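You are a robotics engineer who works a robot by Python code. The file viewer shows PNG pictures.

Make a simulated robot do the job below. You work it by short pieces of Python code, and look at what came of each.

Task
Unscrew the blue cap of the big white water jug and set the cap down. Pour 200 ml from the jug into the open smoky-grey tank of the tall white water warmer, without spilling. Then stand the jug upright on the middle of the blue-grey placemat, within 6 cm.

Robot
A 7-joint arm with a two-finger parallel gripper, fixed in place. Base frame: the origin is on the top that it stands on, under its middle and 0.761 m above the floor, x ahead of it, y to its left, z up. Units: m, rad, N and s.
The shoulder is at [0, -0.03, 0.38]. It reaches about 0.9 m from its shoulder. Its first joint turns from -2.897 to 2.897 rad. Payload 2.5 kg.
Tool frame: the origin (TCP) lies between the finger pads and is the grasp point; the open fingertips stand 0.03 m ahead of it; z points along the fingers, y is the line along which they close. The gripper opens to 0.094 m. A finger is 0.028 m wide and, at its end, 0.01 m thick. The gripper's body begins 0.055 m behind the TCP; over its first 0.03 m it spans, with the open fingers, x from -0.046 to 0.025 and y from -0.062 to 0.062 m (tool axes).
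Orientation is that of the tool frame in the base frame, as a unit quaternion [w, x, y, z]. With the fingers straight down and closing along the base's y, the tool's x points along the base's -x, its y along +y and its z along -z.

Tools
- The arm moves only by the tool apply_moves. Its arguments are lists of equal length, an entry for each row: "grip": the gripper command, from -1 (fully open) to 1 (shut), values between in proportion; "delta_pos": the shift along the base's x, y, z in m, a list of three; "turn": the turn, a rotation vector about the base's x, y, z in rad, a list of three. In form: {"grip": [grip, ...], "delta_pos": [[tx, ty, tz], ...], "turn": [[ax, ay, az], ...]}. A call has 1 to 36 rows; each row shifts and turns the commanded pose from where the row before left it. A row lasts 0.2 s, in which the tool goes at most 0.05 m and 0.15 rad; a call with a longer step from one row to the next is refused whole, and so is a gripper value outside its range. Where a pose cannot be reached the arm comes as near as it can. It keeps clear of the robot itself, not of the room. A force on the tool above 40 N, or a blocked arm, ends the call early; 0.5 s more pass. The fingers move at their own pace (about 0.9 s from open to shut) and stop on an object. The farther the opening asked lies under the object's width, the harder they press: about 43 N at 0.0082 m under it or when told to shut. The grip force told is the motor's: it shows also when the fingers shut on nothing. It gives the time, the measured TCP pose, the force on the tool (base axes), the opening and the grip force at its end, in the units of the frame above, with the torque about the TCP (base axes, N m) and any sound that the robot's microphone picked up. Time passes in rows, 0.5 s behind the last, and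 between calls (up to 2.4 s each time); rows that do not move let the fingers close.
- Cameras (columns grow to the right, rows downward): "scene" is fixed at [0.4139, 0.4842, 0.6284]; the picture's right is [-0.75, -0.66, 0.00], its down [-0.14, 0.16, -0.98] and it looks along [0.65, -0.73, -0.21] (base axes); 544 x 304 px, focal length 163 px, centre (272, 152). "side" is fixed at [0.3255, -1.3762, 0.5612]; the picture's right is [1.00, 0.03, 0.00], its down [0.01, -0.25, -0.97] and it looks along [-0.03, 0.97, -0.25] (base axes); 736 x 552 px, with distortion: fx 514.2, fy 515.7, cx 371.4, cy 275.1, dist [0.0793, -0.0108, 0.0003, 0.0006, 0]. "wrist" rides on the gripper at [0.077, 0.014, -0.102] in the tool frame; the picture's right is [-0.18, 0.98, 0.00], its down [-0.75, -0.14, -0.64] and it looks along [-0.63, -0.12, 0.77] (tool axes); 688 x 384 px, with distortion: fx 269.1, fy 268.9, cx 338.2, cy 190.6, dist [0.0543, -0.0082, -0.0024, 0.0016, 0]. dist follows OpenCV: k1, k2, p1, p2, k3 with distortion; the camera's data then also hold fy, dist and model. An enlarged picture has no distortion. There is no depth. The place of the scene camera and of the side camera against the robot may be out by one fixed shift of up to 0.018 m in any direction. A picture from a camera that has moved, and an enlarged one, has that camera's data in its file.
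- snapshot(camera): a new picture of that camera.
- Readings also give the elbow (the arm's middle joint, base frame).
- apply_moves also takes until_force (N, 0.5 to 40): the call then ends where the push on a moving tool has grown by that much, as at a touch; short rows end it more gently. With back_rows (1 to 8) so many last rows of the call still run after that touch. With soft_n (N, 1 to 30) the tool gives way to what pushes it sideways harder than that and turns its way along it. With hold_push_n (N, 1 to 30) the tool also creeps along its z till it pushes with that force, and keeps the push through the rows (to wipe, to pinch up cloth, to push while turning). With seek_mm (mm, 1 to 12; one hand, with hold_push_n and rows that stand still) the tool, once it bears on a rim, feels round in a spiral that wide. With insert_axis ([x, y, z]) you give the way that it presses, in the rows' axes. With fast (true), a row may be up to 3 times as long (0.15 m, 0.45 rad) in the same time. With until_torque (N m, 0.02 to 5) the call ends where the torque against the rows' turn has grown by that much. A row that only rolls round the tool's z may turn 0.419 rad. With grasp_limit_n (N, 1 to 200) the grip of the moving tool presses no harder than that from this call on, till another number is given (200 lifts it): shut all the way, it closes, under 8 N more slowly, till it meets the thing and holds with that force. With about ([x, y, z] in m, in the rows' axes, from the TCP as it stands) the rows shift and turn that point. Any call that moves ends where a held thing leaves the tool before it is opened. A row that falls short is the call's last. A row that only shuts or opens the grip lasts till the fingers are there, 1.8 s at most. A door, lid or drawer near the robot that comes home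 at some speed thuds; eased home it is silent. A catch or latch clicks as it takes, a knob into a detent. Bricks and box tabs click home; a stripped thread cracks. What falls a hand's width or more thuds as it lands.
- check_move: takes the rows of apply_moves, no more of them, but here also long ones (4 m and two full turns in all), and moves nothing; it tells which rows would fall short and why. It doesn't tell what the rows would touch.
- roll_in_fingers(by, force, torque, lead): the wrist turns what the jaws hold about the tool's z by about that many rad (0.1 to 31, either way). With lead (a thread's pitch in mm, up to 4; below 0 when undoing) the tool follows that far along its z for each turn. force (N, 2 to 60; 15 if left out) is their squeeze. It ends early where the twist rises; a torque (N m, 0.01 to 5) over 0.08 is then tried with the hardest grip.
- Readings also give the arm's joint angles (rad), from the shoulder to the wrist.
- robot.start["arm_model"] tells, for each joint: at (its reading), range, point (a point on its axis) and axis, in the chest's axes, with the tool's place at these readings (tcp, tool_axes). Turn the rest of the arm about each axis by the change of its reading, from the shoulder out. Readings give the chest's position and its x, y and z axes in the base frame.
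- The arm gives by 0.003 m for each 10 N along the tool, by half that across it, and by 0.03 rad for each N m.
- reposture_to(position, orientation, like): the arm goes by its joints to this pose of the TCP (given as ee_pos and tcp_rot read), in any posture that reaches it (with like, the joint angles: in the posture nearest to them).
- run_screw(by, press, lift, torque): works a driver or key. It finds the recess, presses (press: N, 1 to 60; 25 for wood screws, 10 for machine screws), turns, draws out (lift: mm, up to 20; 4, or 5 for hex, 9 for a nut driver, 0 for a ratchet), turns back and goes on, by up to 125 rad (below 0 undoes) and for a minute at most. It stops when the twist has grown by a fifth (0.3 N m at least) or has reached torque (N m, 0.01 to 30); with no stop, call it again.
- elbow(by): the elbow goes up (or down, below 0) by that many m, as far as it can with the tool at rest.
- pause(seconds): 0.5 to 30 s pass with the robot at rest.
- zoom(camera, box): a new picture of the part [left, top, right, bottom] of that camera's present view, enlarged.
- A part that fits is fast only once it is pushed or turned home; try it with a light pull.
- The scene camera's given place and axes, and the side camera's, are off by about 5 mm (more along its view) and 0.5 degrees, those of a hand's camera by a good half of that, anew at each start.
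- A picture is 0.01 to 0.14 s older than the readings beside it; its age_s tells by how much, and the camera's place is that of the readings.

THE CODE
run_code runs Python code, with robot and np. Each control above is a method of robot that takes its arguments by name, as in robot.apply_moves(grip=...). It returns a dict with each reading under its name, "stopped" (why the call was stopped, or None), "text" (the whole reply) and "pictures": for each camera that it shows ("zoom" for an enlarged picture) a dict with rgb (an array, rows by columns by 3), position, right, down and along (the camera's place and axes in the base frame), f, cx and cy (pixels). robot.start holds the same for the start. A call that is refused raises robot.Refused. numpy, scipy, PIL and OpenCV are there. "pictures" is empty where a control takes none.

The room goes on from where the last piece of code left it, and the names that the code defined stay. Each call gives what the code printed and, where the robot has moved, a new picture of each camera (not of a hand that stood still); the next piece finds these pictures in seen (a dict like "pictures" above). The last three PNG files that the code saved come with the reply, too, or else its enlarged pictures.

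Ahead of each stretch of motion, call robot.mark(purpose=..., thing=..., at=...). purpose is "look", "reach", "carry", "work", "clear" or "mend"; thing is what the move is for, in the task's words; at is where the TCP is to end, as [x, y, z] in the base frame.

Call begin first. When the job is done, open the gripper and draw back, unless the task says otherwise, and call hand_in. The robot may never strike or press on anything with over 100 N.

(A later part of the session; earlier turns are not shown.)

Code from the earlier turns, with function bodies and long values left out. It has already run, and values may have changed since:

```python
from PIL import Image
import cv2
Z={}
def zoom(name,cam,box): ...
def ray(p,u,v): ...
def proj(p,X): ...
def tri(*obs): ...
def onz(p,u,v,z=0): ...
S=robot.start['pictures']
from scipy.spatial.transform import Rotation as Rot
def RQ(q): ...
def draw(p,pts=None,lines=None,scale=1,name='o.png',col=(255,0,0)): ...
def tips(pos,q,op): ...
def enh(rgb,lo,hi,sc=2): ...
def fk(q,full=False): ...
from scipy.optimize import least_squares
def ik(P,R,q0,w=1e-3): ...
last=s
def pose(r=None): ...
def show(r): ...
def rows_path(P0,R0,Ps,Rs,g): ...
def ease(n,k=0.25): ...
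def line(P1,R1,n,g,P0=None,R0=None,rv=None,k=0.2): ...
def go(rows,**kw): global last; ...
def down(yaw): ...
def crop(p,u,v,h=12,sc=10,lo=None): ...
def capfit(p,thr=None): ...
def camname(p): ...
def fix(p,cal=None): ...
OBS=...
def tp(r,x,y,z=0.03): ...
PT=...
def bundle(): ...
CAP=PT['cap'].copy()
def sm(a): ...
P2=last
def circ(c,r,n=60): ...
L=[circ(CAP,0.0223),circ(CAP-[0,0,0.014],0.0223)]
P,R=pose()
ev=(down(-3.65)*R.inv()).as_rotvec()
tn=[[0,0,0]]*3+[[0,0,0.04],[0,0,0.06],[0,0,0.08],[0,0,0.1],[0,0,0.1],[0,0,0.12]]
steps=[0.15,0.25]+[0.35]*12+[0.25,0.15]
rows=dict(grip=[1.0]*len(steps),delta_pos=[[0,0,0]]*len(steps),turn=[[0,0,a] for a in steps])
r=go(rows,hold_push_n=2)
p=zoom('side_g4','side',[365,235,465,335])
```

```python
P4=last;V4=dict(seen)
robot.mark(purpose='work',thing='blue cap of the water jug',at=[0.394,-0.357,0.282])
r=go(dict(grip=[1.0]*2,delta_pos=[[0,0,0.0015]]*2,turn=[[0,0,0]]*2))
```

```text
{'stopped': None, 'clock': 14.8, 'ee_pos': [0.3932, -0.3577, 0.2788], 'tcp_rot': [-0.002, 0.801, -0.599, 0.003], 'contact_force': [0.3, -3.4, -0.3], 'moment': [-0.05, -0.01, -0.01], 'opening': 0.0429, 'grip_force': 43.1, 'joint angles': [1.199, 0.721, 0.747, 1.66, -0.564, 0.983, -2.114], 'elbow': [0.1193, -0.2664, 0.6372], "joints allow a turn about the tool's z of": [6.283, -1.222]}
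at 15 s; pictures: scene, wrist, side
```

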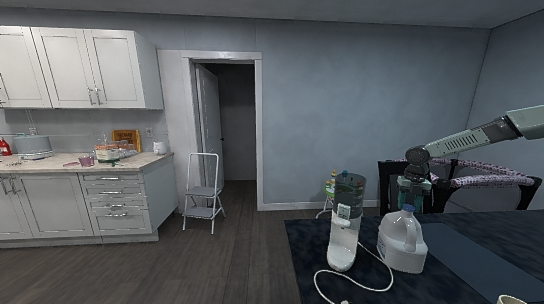

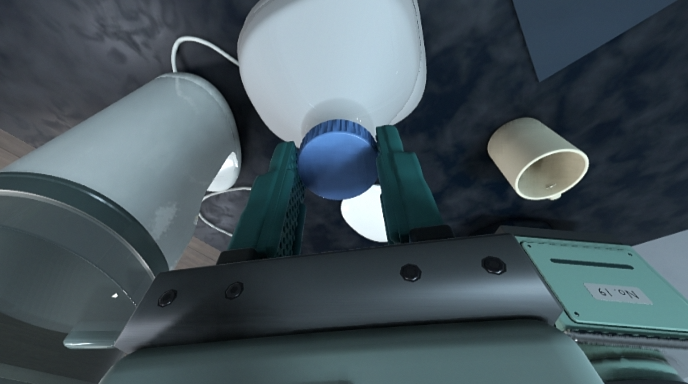

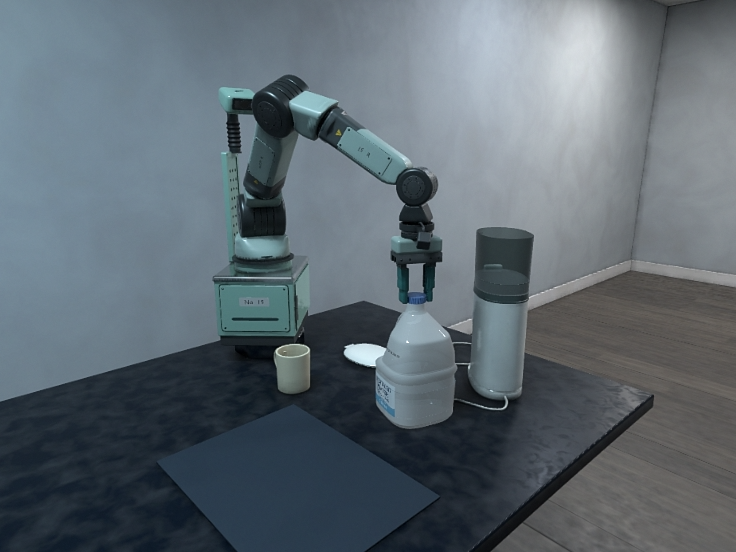

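```python
r=go(dict(grip=[1.0]*4,delta_pos=[[0,0,0.0015]]*2+[[0,0,0]]*2,turn=[[0,0,0]]*4))
p=zoom('side_g5','side',[365,235,465,335])
Image.fromarray(enh(p['rgb'],0,220,1.5)).save('a.png')
```

```text
{'stopped': None, 'clock': 15.7, 'ee_pos': [0.394, -0.3575, 0.283], 'tcp_rot': [-0.003, 0.8, -0.6, 0.001], 'contact_force': [-0.5, -0.4, -0.1], 'mean force': [0.34, -0.79, -0.62], 'moment': [-0.01, 0.01, 0.04], 'opening': 0.0429, 'grip_force': 42.6, 'joint angles': [1.201, 0.717, 0.75, 1.655, -0.559, 0.993, -2.117], 'elbow': [0.1182, -0.2612, 0.6397], "joints allow a turn about the tool's z of": [6.283, -1.222]}
side_g5 {'position': array([ 0.3255, -1.3762,  0.5612]), 'right': array([0.9994, 0.0349, 0.    ]), 'down': array([ 0.0087, -0.2504, -0.9681]), 'along': array([-0.0338,  0.9675, -0.2506]), 'f': np.float64(2840.7), 'cx': np.float64(128.0), 'cy': np.float64(220.8), 'age_s': np.float64(0.024)} (550, 736, 3)
at 16 s; pictures: scene, wrist, side, a.png
```

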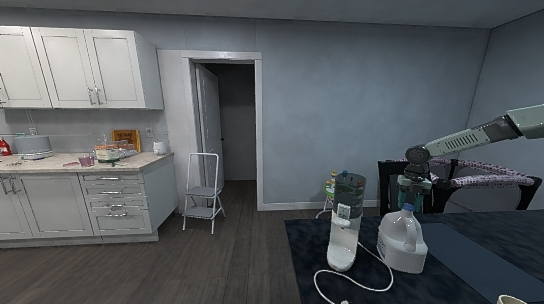

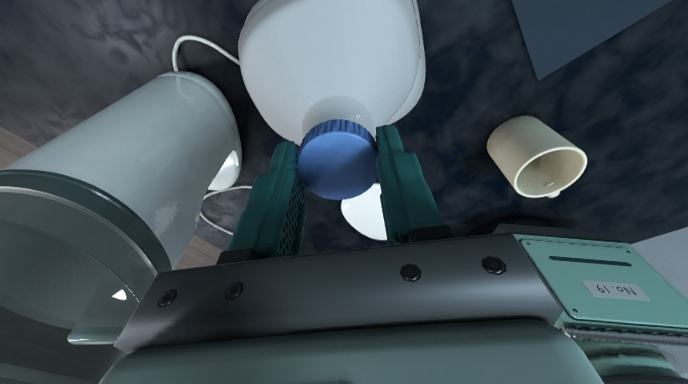

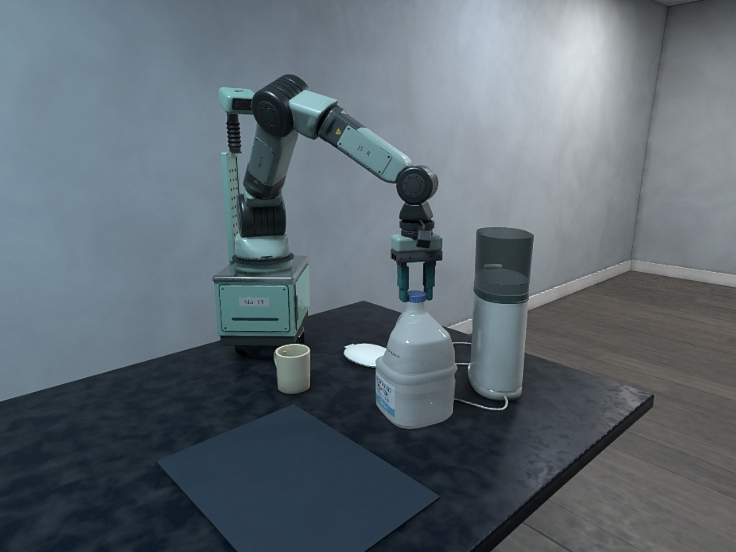

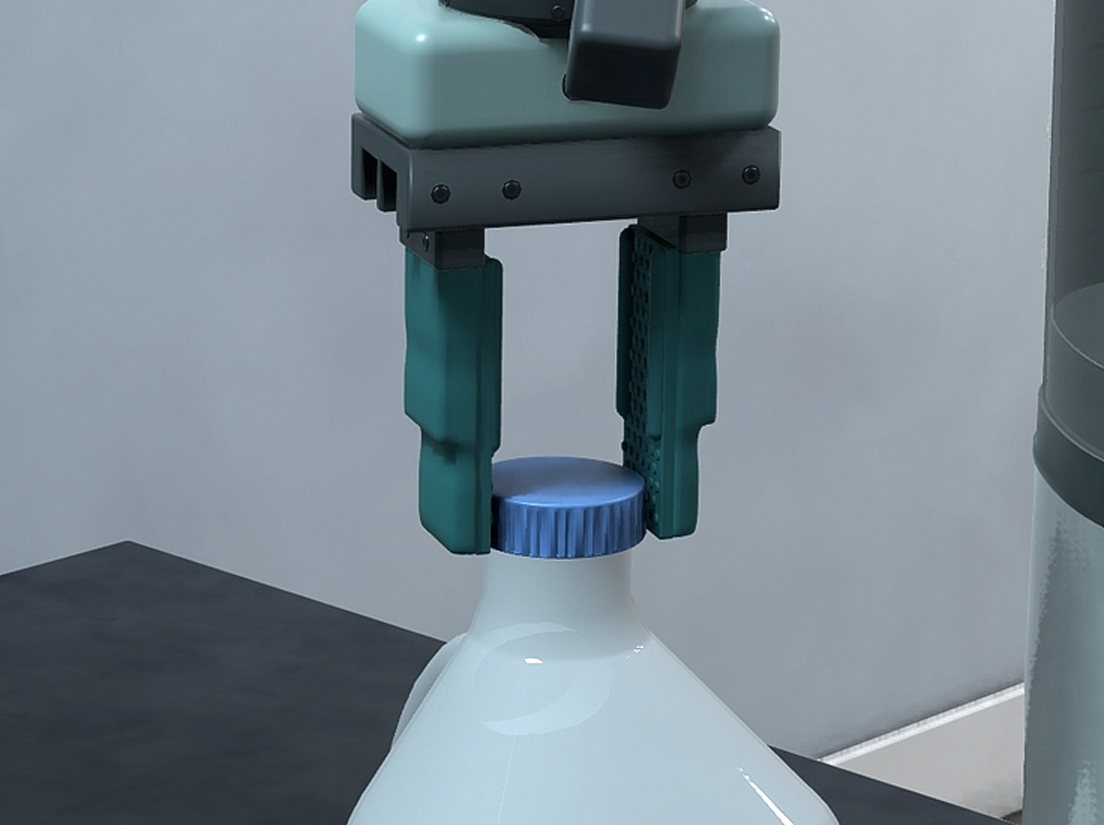

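```python
F=lambda k:fix(Z[k])
print('base',tri((F('wrist_jug'),412,142),(F('scene_jug'),289.5,190),(F('wrist_jug1'),274,22)))
print('top junction',tri((F('wrist_jug'),366,232),(F('scene_jug'),285,76),(F('wrist_jug1'),342,150)))
Image.fromarray(enh(Z['wrist_jug']['rgb'][10:350,190:480],50,200,3.5)).save('a.png')
p=zoom('scene_h','scene',[385,200,435,255])
Image.fromarray(enh(p['rgb'][:,100:440],40,190,3.5)).save('b.png')
```

```text
base (array([ 0.3674, -0.3014,  0.1137]), [array([-0.0003, -0.0005, -0.0001]), array([ 0.0005, -0.0002,  0.0002]), array([-0.0002,  0.0007, -0.0001])])
top junction (array([ 0.3844, -0.334 ,  0.2203]), [array([0.0035, 0.0025, 0.0014]), array([-0.0029,  0.0012, -0.0022]), array([-0.0007, -0.0037,  0.0008])])
scene_h {'position': array([0.4139, 0.4842, 0.6284]), 'right': array([-0.7506, -0.6608,  0.    ]), 'down': array([-0.1413,  0.1605, -0.9769]), 'along': array([ 0.6455, -0.7332, -0.2139]), 'f': np.float64(900.9), 'cx': np.float64(-490.8), 'cy': np.float64(-265.3), 'age_s': np.float64(0.022)} (304, 544, 3)
at 16 s; pictures: a.png, b.png
```

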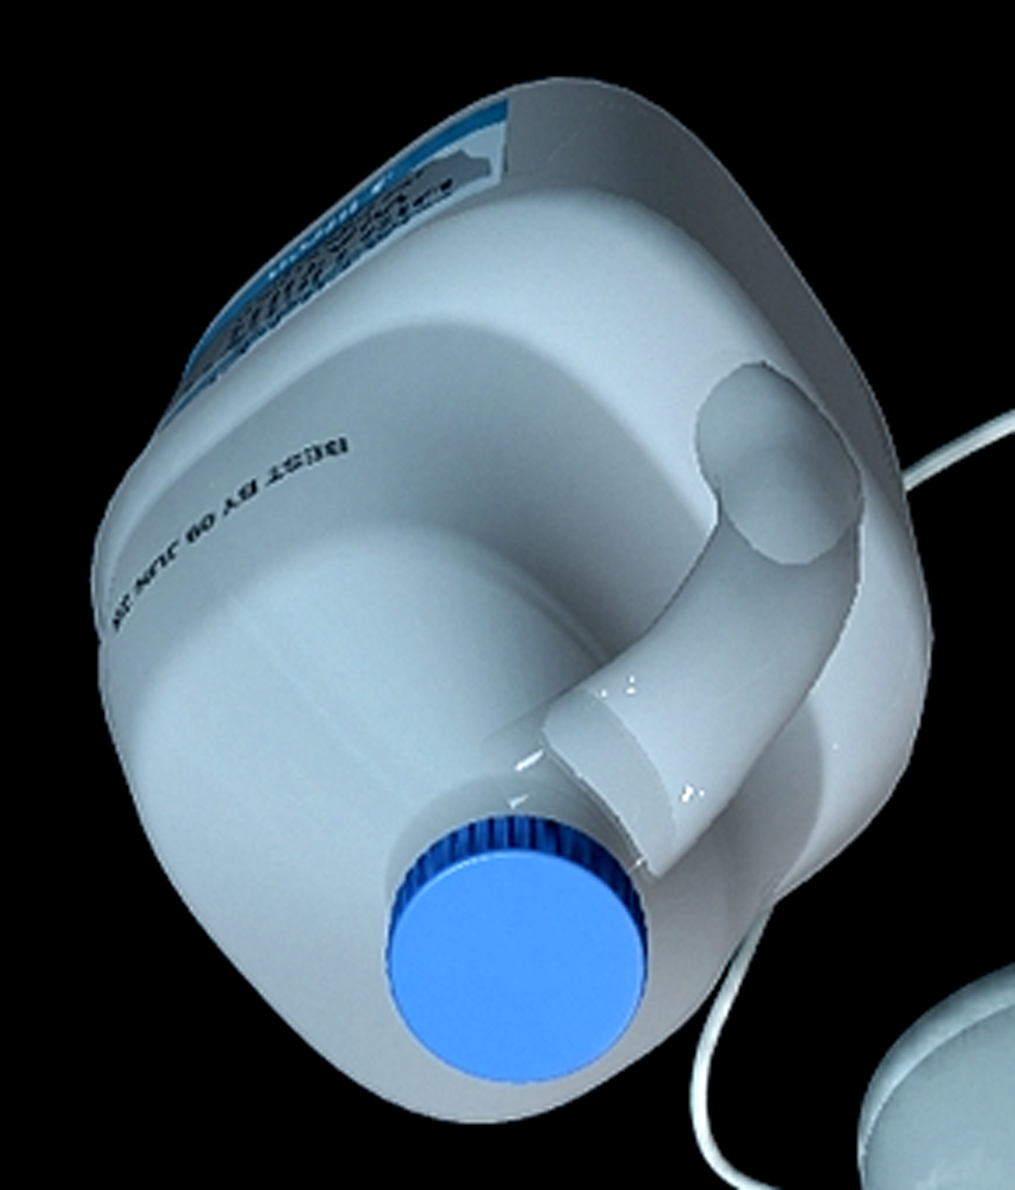

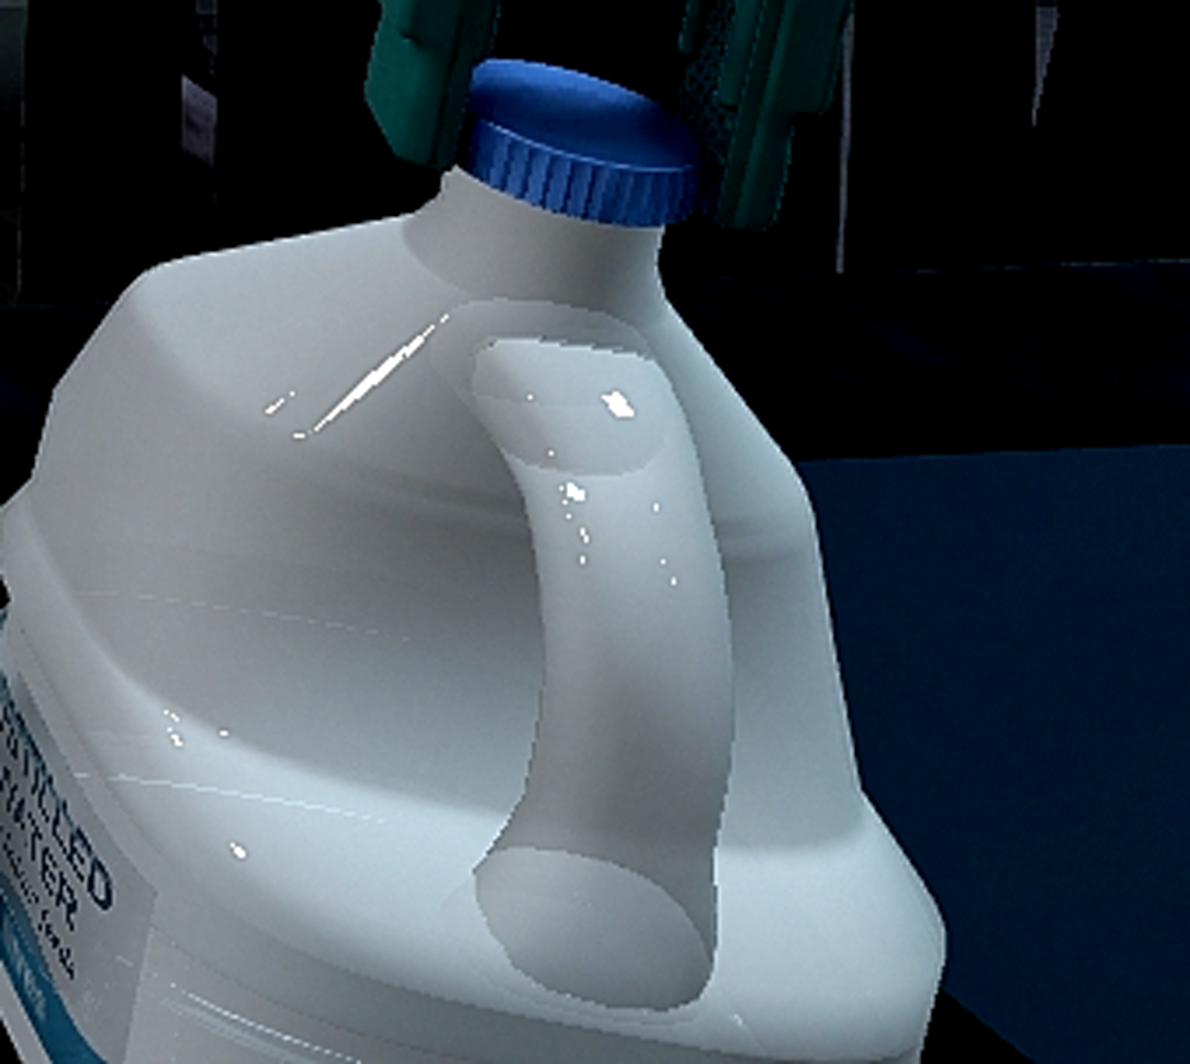

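```python
from scipy.interpolate import CubicSpline, PchipInterpolator
def curve(W,n,k=0.2):
    W=np.array(W,float);d=np.r_[0,np.cumsum(np.linalg.norm(np.diff(W,axis=0),axis=1))]
    sp=PchipInterpolator(d/d[-1],W);u=ease(n,k);return sp(u),u
def slerp(R0,R1,u): rv=(R1*R0.inv()).as_rotvec();return [Rot.from_rotvec(rv*a)*R0 for a in u]
P0,R0=pose()
Ps,u=curve([P0,P0+[0,0,0.022],[0.355,-0.347,0.318],[0.29,-0.33,0.298],[0.25,-0.322,0.25]],10,0.3)
rows=rows_path(P0,R0,Ps,slerp(R0,down(1.25),sm((u-0.08)/0.92)),1)
print(np.round(Ps,3),robot.check_move(**rows)['text'])
robot.mark(purpose='carry',thing='blue cap of the water jug',at=[0.225,-0.33,0.033])
r=go(rows)
P5=last;V5={'wrist':robot.snapshot(camera='wrist')['pictures']['wrist']}
p=zoom('wrist_prof','wrist',[40,60,300,290])
Image.fromarray(enh(p['rgb'],30,200,2.5)).save('a.png')
p=zoom('side_open','side',[385,285,445,345])
Image.fromarray(enh(p['rgb'],30,200,1.5)).save('b.png')
```

```text
[[ 0.394 -0.358  0.291]
 [ 0.394 -0.358  0.305]
 [ 0.377 -0.353  0.315]
 [ 0.348 -0.345  0.318]
 [ 0.322 -0.338  0.312]
 [ 0.297 -0.332  0.302]
 [ 0.277 -0.327  0.289]
 [ 0.262 -0.324  0.27 ]
 [ 0.253 -0.322  0.256]
 [ 0.25  -0.322  0.25 ]] every row is in reach
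{'stopped': None, 'clock': 18.2, 'ee_pos': [0.2501, -0.3217, 0.2499], 'tcp_rot': [-0.002, -0.585, 0.811, 0.001], 'contact_force': [-0.8, -0.2, -0.2], 'moment': [-0.01, -0.01, -0.02], 'opening': 0.0429, 'grip_force': 42.9, 'joint angles': [1.363, 0.456, 0.602, 2.166, -0.436, 0.641, -1.702], 'elbow': [0.0601, -0.2108, 0.6941], "joints allow a turn about the tool's z of": [6.109, -1.92]}
wrist_prof {'position': array([ 0.2117, -0.3905,  0.351 ]), 'right': array([-0.8754,  0.4835,  0.0033]), 'down': array([0.3731, 0.671 , 0.6407]), 'along': array([ 0.3076,  0.5621, -0.7678]), 'f': np.float64(451.9), 'cx': np.float64(578.5), 'cy': np.float64(215.9), 'age_s': np.float64(0.038)} (382, 688, 3)
side_open {'position': array([ 0.3255, -1.3762,  0.5612]), 'right': array([0.9994, 0.0349, 0.    ]), 'down': array([ 0.0087, -0.2504, -0.9681]), 'along': array([-0.0338,  0.9675, -0.2506]), 'f': np.float64(4738.2), 'cx': np.float64(-33.1), 'cy': np.float64(-90.7), 'age_s': np.float64(0.035)} (550, 736, 3)
at 18 s; pictures: scene, wrist, side, a.png, b.png
```

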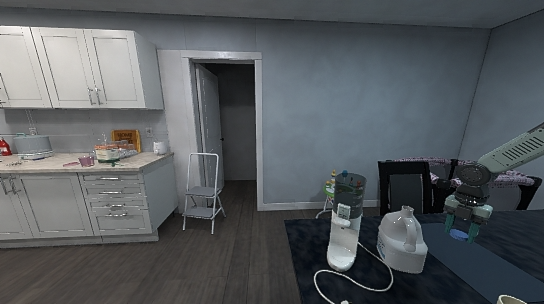

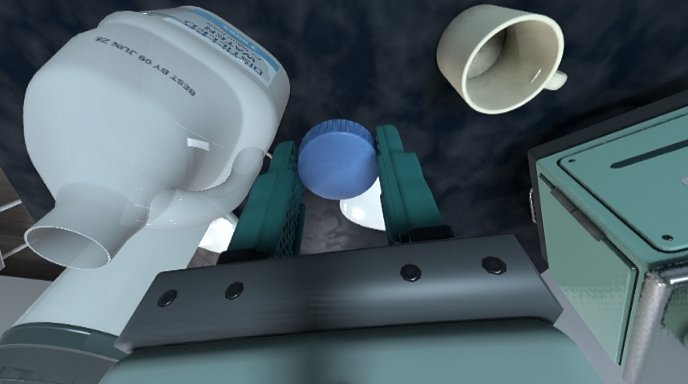

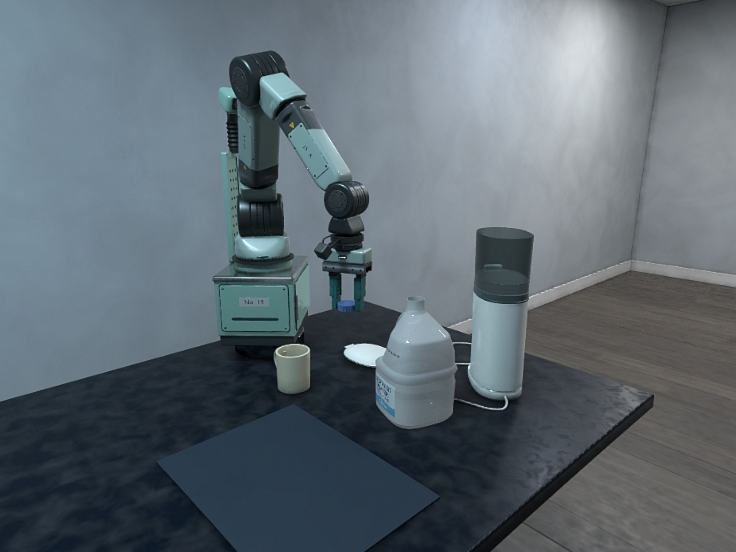

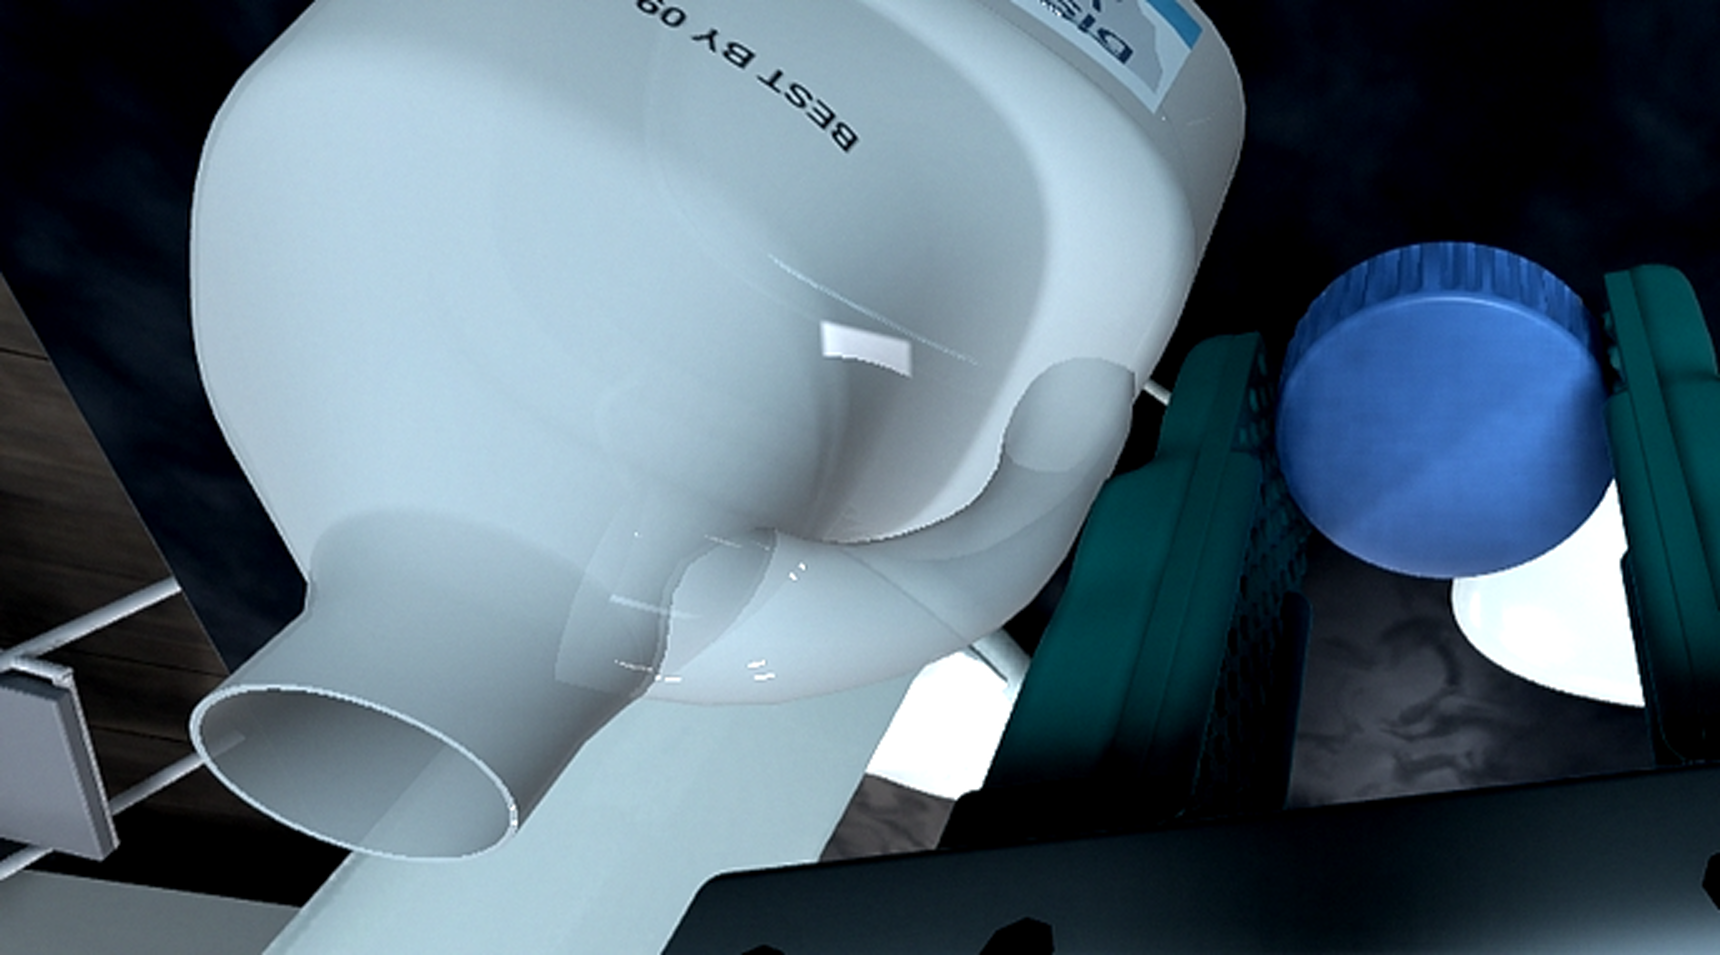

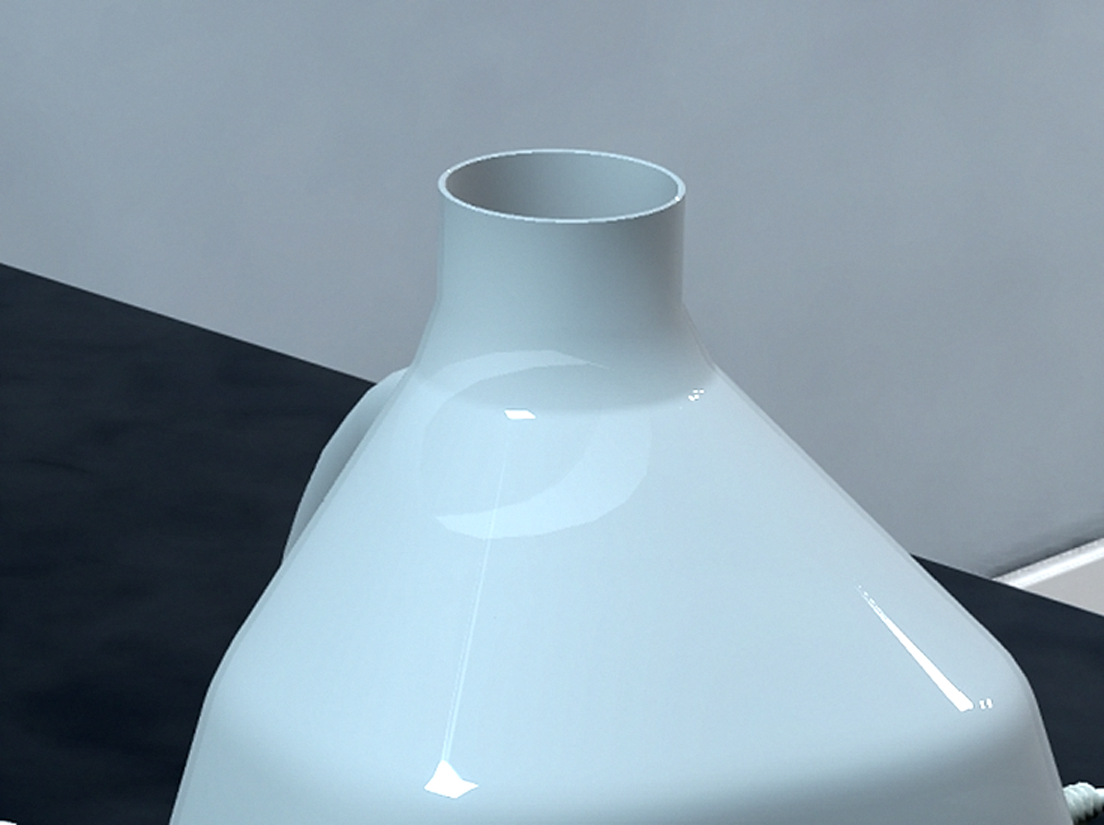

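```python
print('cup rim',tri((fix(V5['wrist']),513,67),(fix(S['side']),292.5,351)))
Image.fromarray(enh(V5['wrist']['rgb'],20,200,2)).save('c.png')
p=zoom('wrist_prof2','wrist',[10,0,300,280])
P0,R0=pose()
Ps,u=curve([P0,[0.232,-0.328,0.16],[0.227,-0.33,0.08],[0.227,-0.33,0.040]],12,0.25)
rows=rows_path(P0,R0,Ps,slerp(R0,down(-0.1),u),1)
print(np.linalg.norm(rows['turn'],axis=1).max(),robot.check_move(**rows)['text'])
robot.mark(purpose='carry',thing='blue cap of the water jug',at=[0.227,-0.33,0.032])
r=go(rows)
r=go(dict(grip=[1.0]*6,delta_pos=[[0,0,-0.002]]*6,turn=[[0,0,0]]*6),until_force=2.5)
p=zoom('side_cap','side',[300,360,390,430])
Image.fromarray(enh(p['rgb'],0,200,1.5)).save('a.png')
```

```text
cup rim (array([ 0.1121, -0.2571,  0.0924]), [array([ 0.0018,  0.0001, -0.0006]), array([-0.0018, -0.0001,  0.0006])])
wrist_prof2 {'position': array([ 0.2117, -0.3905,  0.351 ]), 'right': array([-0.8754,  0.4835,  0.0033]), 'down': array([0.3731, 0.671 , 0.6407]), 'along': array([ 0.3076,  0.5621, -0.7678]), 'f': np.float64(374.9), 'cx': np.float64(479.9), 'cy': np.float64(258.0), 'age_s': np.float64(0.038)} (382, 688, 3)
0.14359631022543226 every row is in reach
{'stopped': None, 'clock': 21.1, 'ee_pos': [0.2276, -0.3291, 0.0389], 'tcp_rot': [0.001, 0.053, 0.999, -0.001], 'contact_force': [0.3, 0.0, -0.1], 'moment': [0.01, 0.0, 0.0], 'opening': 0.0429, 'grip_force': 43.4, 'joint angles': [0.932, 0.941, 0.014, 2.138, -0.182, 0.063, -0.639], 'elbow': [0.1909, -0.2846, 0.5649], "joints allow a turn about the tool's z of": [5.061, -3.491]}
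{'stopped': "stopped in row 6: the force on the tool changed by as much as was asked; the commanded pose now lies on the row's line, as far along as the tool got", 'clock': 22.9, 'ee_pos': [0.2272, -0.3297, 0.0296], 'tcp_rot': [0.001, 0.053, 0.999, -0.001], 'contact_force': [-0.4, -0.2, 0.2], 'moment': [-0.01, -0.01, 0.02], 'opening': 0.0429, 'grip_force': 43.1, 'joint angles': [0.934, 0.969, 0.01, 2.126, -0.183, 0.047, -0.641], 'elbow': [0.191, -0.2878, 0.557], "joints allow a turn about the tool's z of": [5.061, -3.491], 'stopped in row 6': "the force on the tool changed by as much as was asked; the commanded pose now lies on the row's line, as far along as the tool got"}
side_cap {'position': array([ 0.3255, -1.3762,  0.5612]), 'right': array([0.9994, 0.0349, 0.    ]), 'down': array([ 0.0087, -0.2504, -0.9681]), 'along': array([-0.0338,  0.9675, -0.2506]), 'f': np.float64(4101.0), 'cx': np.float64(577.7), 'cy': np.float64(-672.6), 'age_s': np.float64(0.022)} (550, 736, 3)
at 23 s; pictures: scene, wrist, side, c.png, a.png
```

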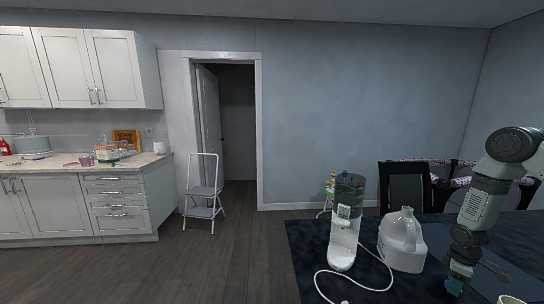

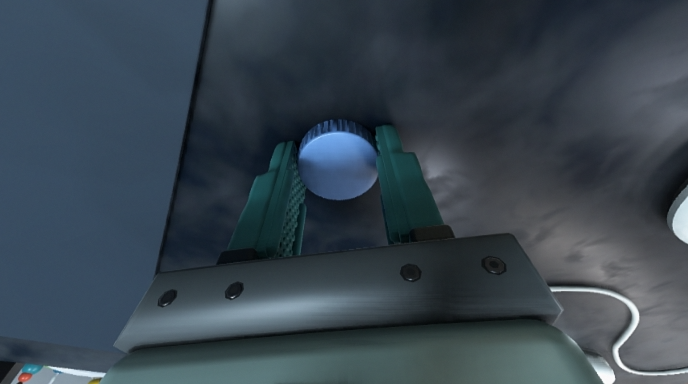

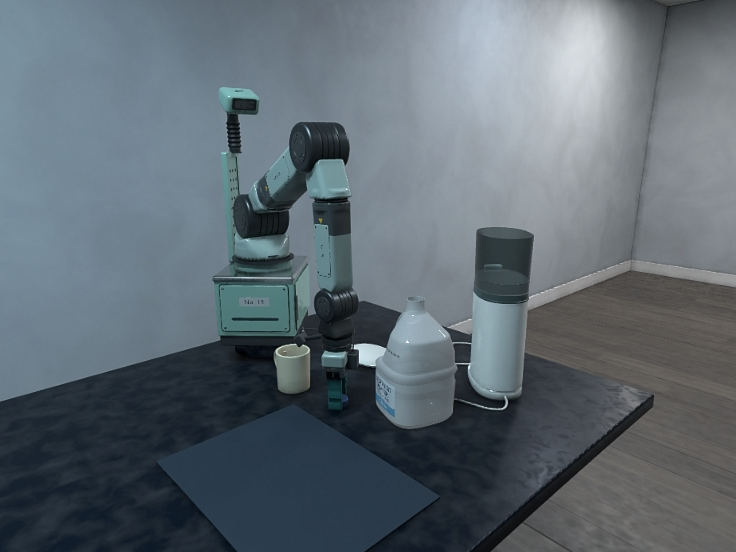

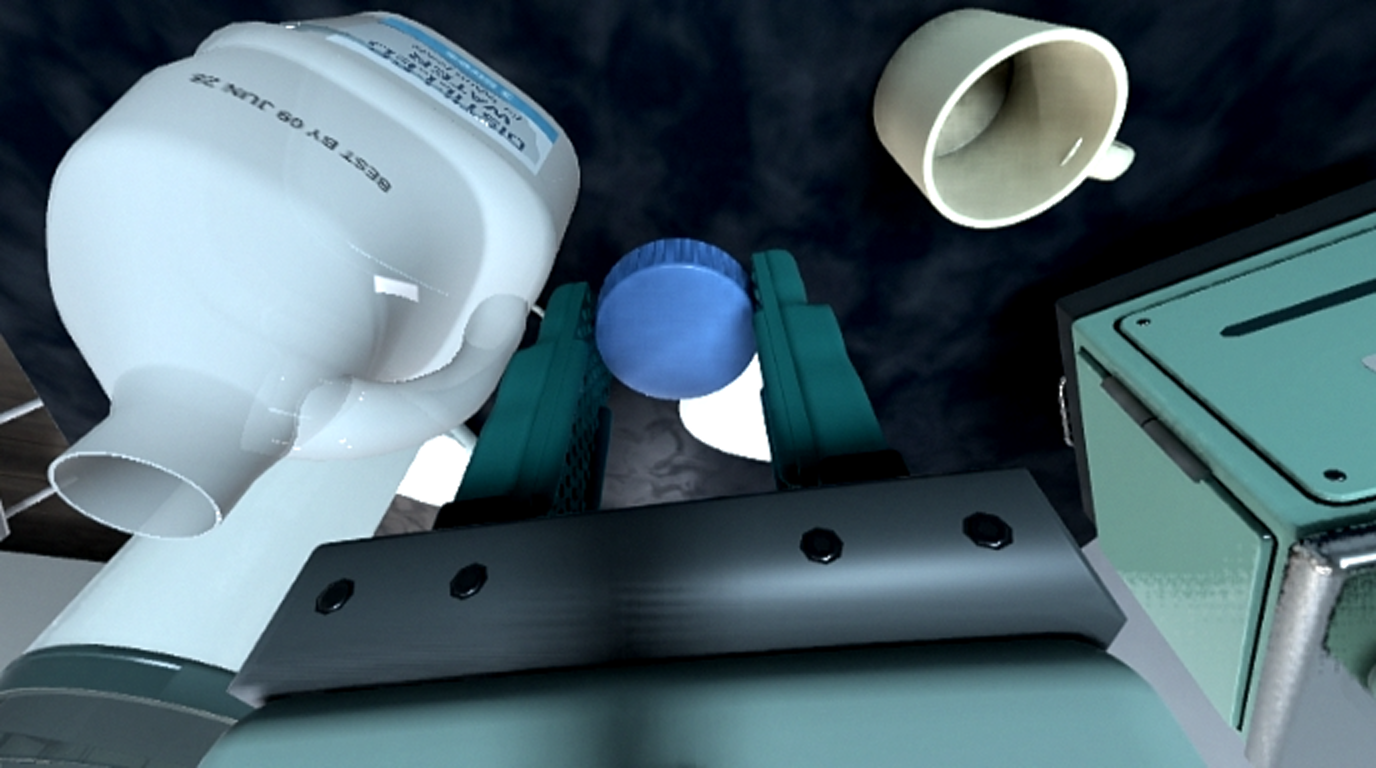

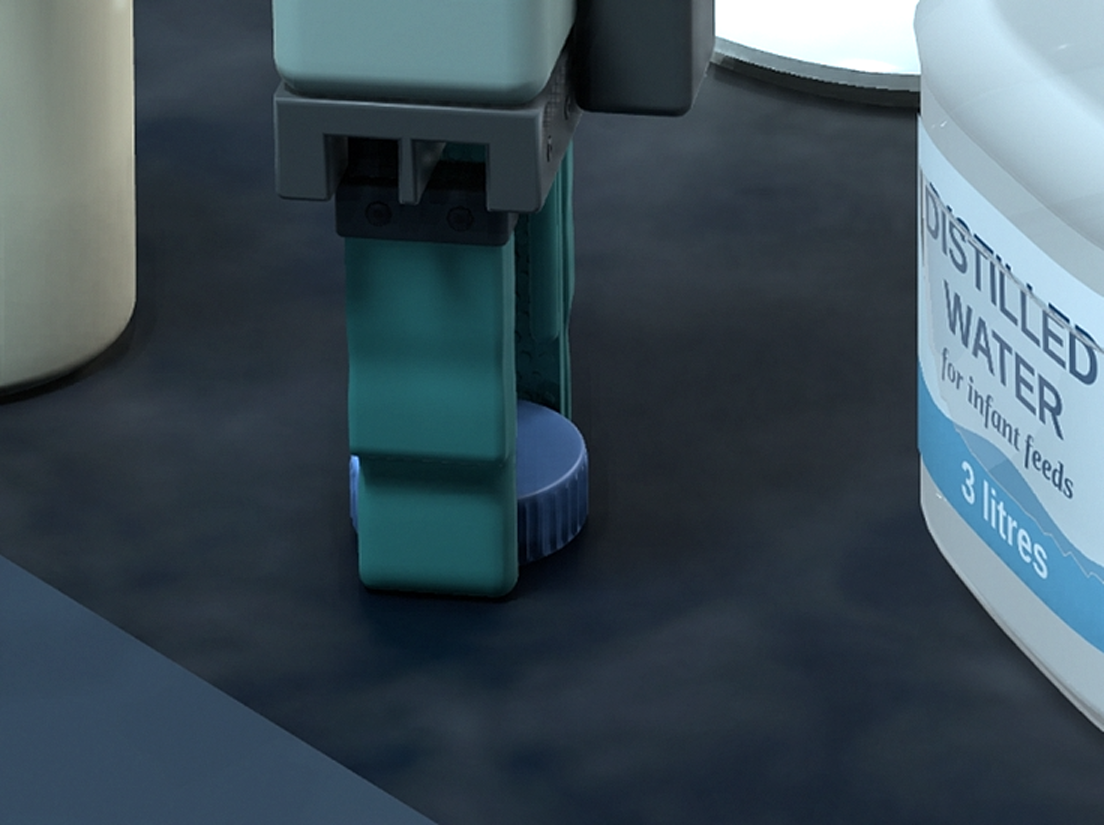

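```python
J0=np.array([CAP[0],CAP[1],0]);AZ=np.radians(116)
def jw(h,l,z,az=None):
    az=AZ if az is None else az
    H=np.array([np.cos(az),np.sin(az),0]);L=np.array([-np.sin(az),np.cos(az),0])
    return J0+np.multiply.outer(h,H)+np.multiply.outer(l,L)+np.multiply.outer(z,[0,0,1.])
def rect(p,l=0,lo=30,hi=200):
    hh,zz=np.meshgrid(np.arange(-.09,.10,.0002),np.arange(.27,.04,-.0002))
    X=jw(hh.ravel(),hh.ravel()*0+l,zz.ravel());uv=proj(p,X).reshape(*hh.shape,2).astype(np.float32)
    im=cv2.remap(enh(p['rgb'],lo,hi,1),uv[...,0],uv[...,1],cv2.INTER_CUBIC)
    for h in np.arange(-.08,.1,.02):
        x=int((h+.09)/.0002);im[::6,x]=(255,0,0);cv2.putText(im,'%d'%round(h*1e3),(x+2,12),0,.45,(255,80,0))
    for z in np.arange(.06,.27,.02):
        y=int((.27-z)/.0002);im[y,::6]=(255,0,0);cv2.putText(im,'%d'%round(z*1e3),(2,y-2),0,.45,(255,80,0))
    return im
Image.fromarray(rect(F('wrist_prof2'),lo=60,hi=200)).save('a.png')
Image.fromarray(rect(F('wrist_jug'),lo=60,hi=200)).save('b.png')
p=F('wrist_prof2');o=p['position']-J0
print(o@[np.cos(AZ),np.sin(AZ),0],o@[-np.sin(AZ),np.cos(AZ),0],o[2])
print('mouth',tri((F('side_open'),374.5,123.7),(F('wrist_prof'),143,307)))
```

```text
0.04753436546828264 0.18240953283380043 0.34850612246450346
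mouth (array([ 0.394 , -0.3585,  0.2535]), [array([-0.0006, -0.0004, -0.0013]), array([0.0006, 0.0004, 0.0013])])
at 23 s; pictures: a.png, b.png
```

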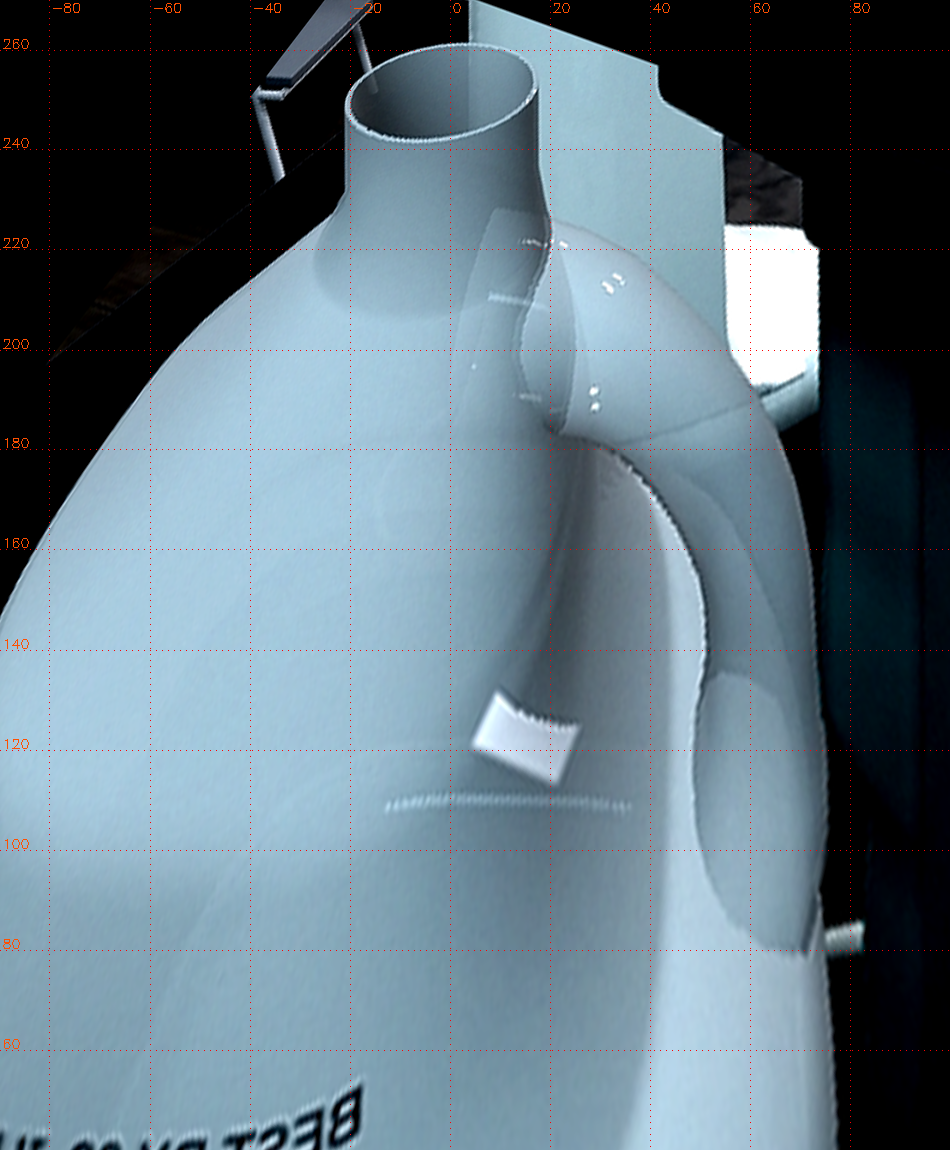

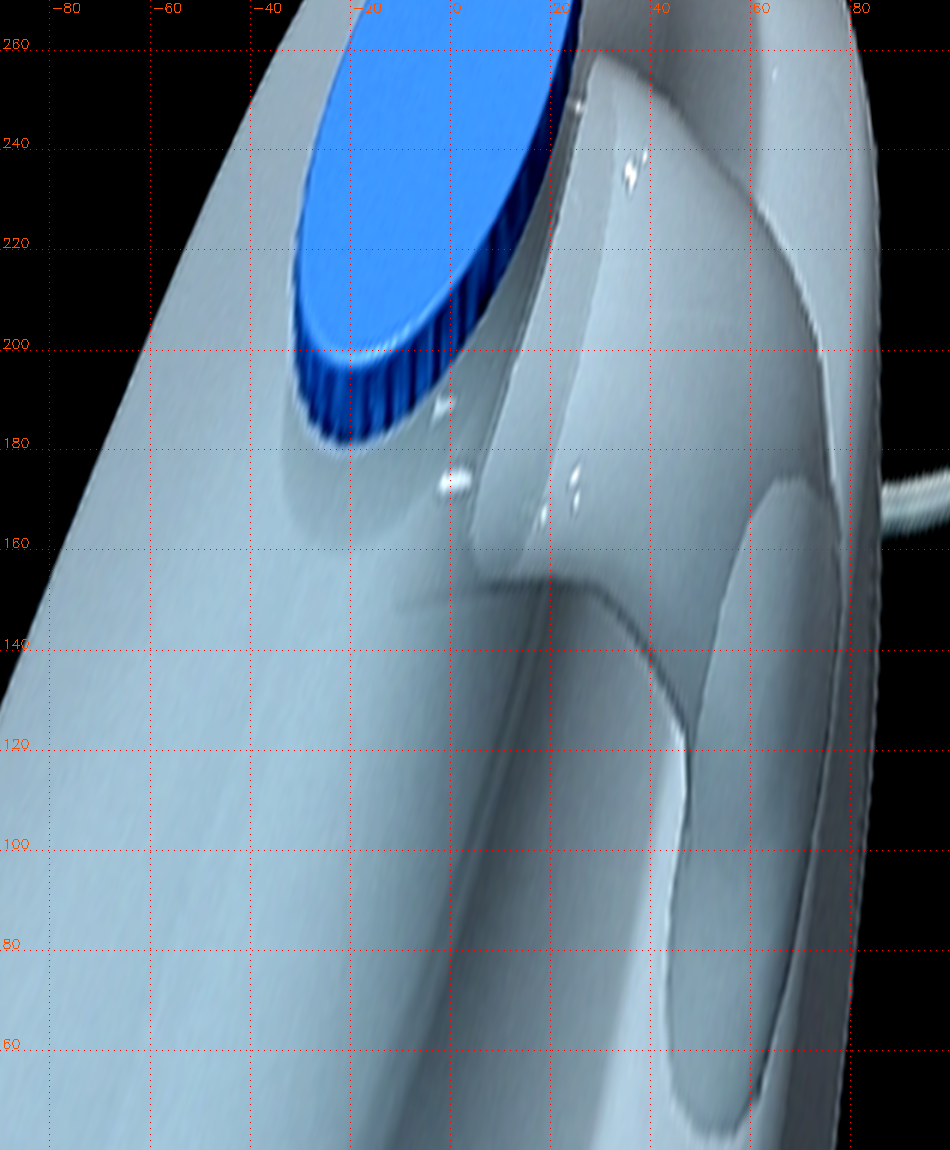

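```python
OBS+=[('nk',Z['side_open'],374.5,123.7,1.5),('nk',Z['wrist_prof'],141.5,308,1.5),('cap',Z['wrist_g2'],320.7,172.5,2.5)]
PT['nk']=np.array([.3943,-.3564,.2555]);bundle()
def ell(c,a,b,th,n=200):
    t=np.linspace(0,2*np.pi,n);u=np.array([np.cos(th),np.sin(th),0]);v=np.array([-np.sin(th),np.cos(th),0])
    return np.array(c)+np.outer(a*np.cos(t),u)+np.outer(b*np.sin(t),v)
def pdist(pts,poly):
    A=poly[:-1];B=poly[1:];d=B-A;out=[]
    for p in pts:
        t=np.clip(((p-A)*d).sum(1)/((d*d).sum(1)+1e-12),0,1);out.append(np.linalg.norm(A+d*t[:,None]-p,axis=1).min())
    return np.array(out)
sp=(np.array([(399,152),(640,111),(1081,215),(830,251),(560,228),(950,246),(500,118),(850,127),(1000,163),(450,192)])+.5)/2-.5
cp=(np.array([(377,120),(520,53),(731,140),(630,201),(500,187),(420,163),(440,65),(640,72),(700,102),(700,184)])+.5)/2-.5
def f(x):
    E=ell(x[:3],x[3],x[4],x[5]);return np.r_[pdist(sp,proj(F('side_tank0'),E)),pdist(cp,proj(F('scene_tank0'),E))*2]
r=least_squares(f,[.595,-.222,.37,.075,.058,np.radians(115)],x_scale=[1e-3]*5+[.02]);TK=r.x;print(TK,np.degrees(TK[5]),np.round(r.fun,1))
E=ell(TK[:3],TK[3],TK[4],TK[5])
draw(F('side_tank0'),lines=[E],scale=1.5,name='a.png');draw(F('scene_tank0'),lines=[E],scale=2,name='b.png');draw(F('wrist_w'),lines=[E],scale=1.5,name='c.png');
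```

```text
[ 0.1  0.1  0.3 -0.2  0.3 -0.4 -0.5  0.2 -0.2  0.1 -0.  -0.1  0.2 -0.3  0.2 -0.1  0.5  0.1  0.   0.3 -0.2  0.1 -0.1  0.2 -0.2 -0.4 -0.5  0.   0.3
  0.1 -0.2  0.4 -0.1  0.5  0.   0.   0.   0.1 -0.1 -0.3  0.9 -0.2 -1.  -0.3 -0.1 -0.3 -0.6  0.6  0.9 -0.5  1.1 -1.2 -0.2 -0.6  0.2  0.2 -0.  -0.4
  0.8 -0.5 -0.8 -0.1  0.4 -0.  -0.2 -0.4  0.5 -0.6  0.7 -0.1 -0.  -1.1 -0.8  0.9  0.1 -0.9]
{'side': array([ 0.0091, -0.0063, -0.0095, -0.0006,  0.0033, -0.0001]), 'scene': array([-0.0026, -0.0046,  0.0054, -0.0045,  0.0055, -0.0009]), 'wrist': array([-0.0001, -0.0033, -0.0024,  0.0046,  0.0004, -0.0045])}
{'cap': array([ 0.3943, -0.3567,  0.2571]), 'm1': array([ 0.1273, -0.3424,  0.0022]), 'm2': array([-0.0839, -0.5538,  0.0022]), 'm3': array([ 0.2137, -0.8502,  0.002 ]), 'm4': array([ 0.4243, -0.6367,  0.0016]), 'nk': array([ 0.3945, -0.3591,  0.2546])}
sd cap [0.0004 0.0005 0.0006]
[ 0.5961 -0.2292  0.3708  0.0789  0.0598  1.6535] 94.73590841853552 [1.1 0.8 1.7 1.7 0.6 2.4 0.9 0.9 2.9 2.  0.7 1.4 0.6 0.9 2.7 2.2 3.8 2.5 0.3 0. ]
at 23 s; pictures: a.png, b.png, c.png
```

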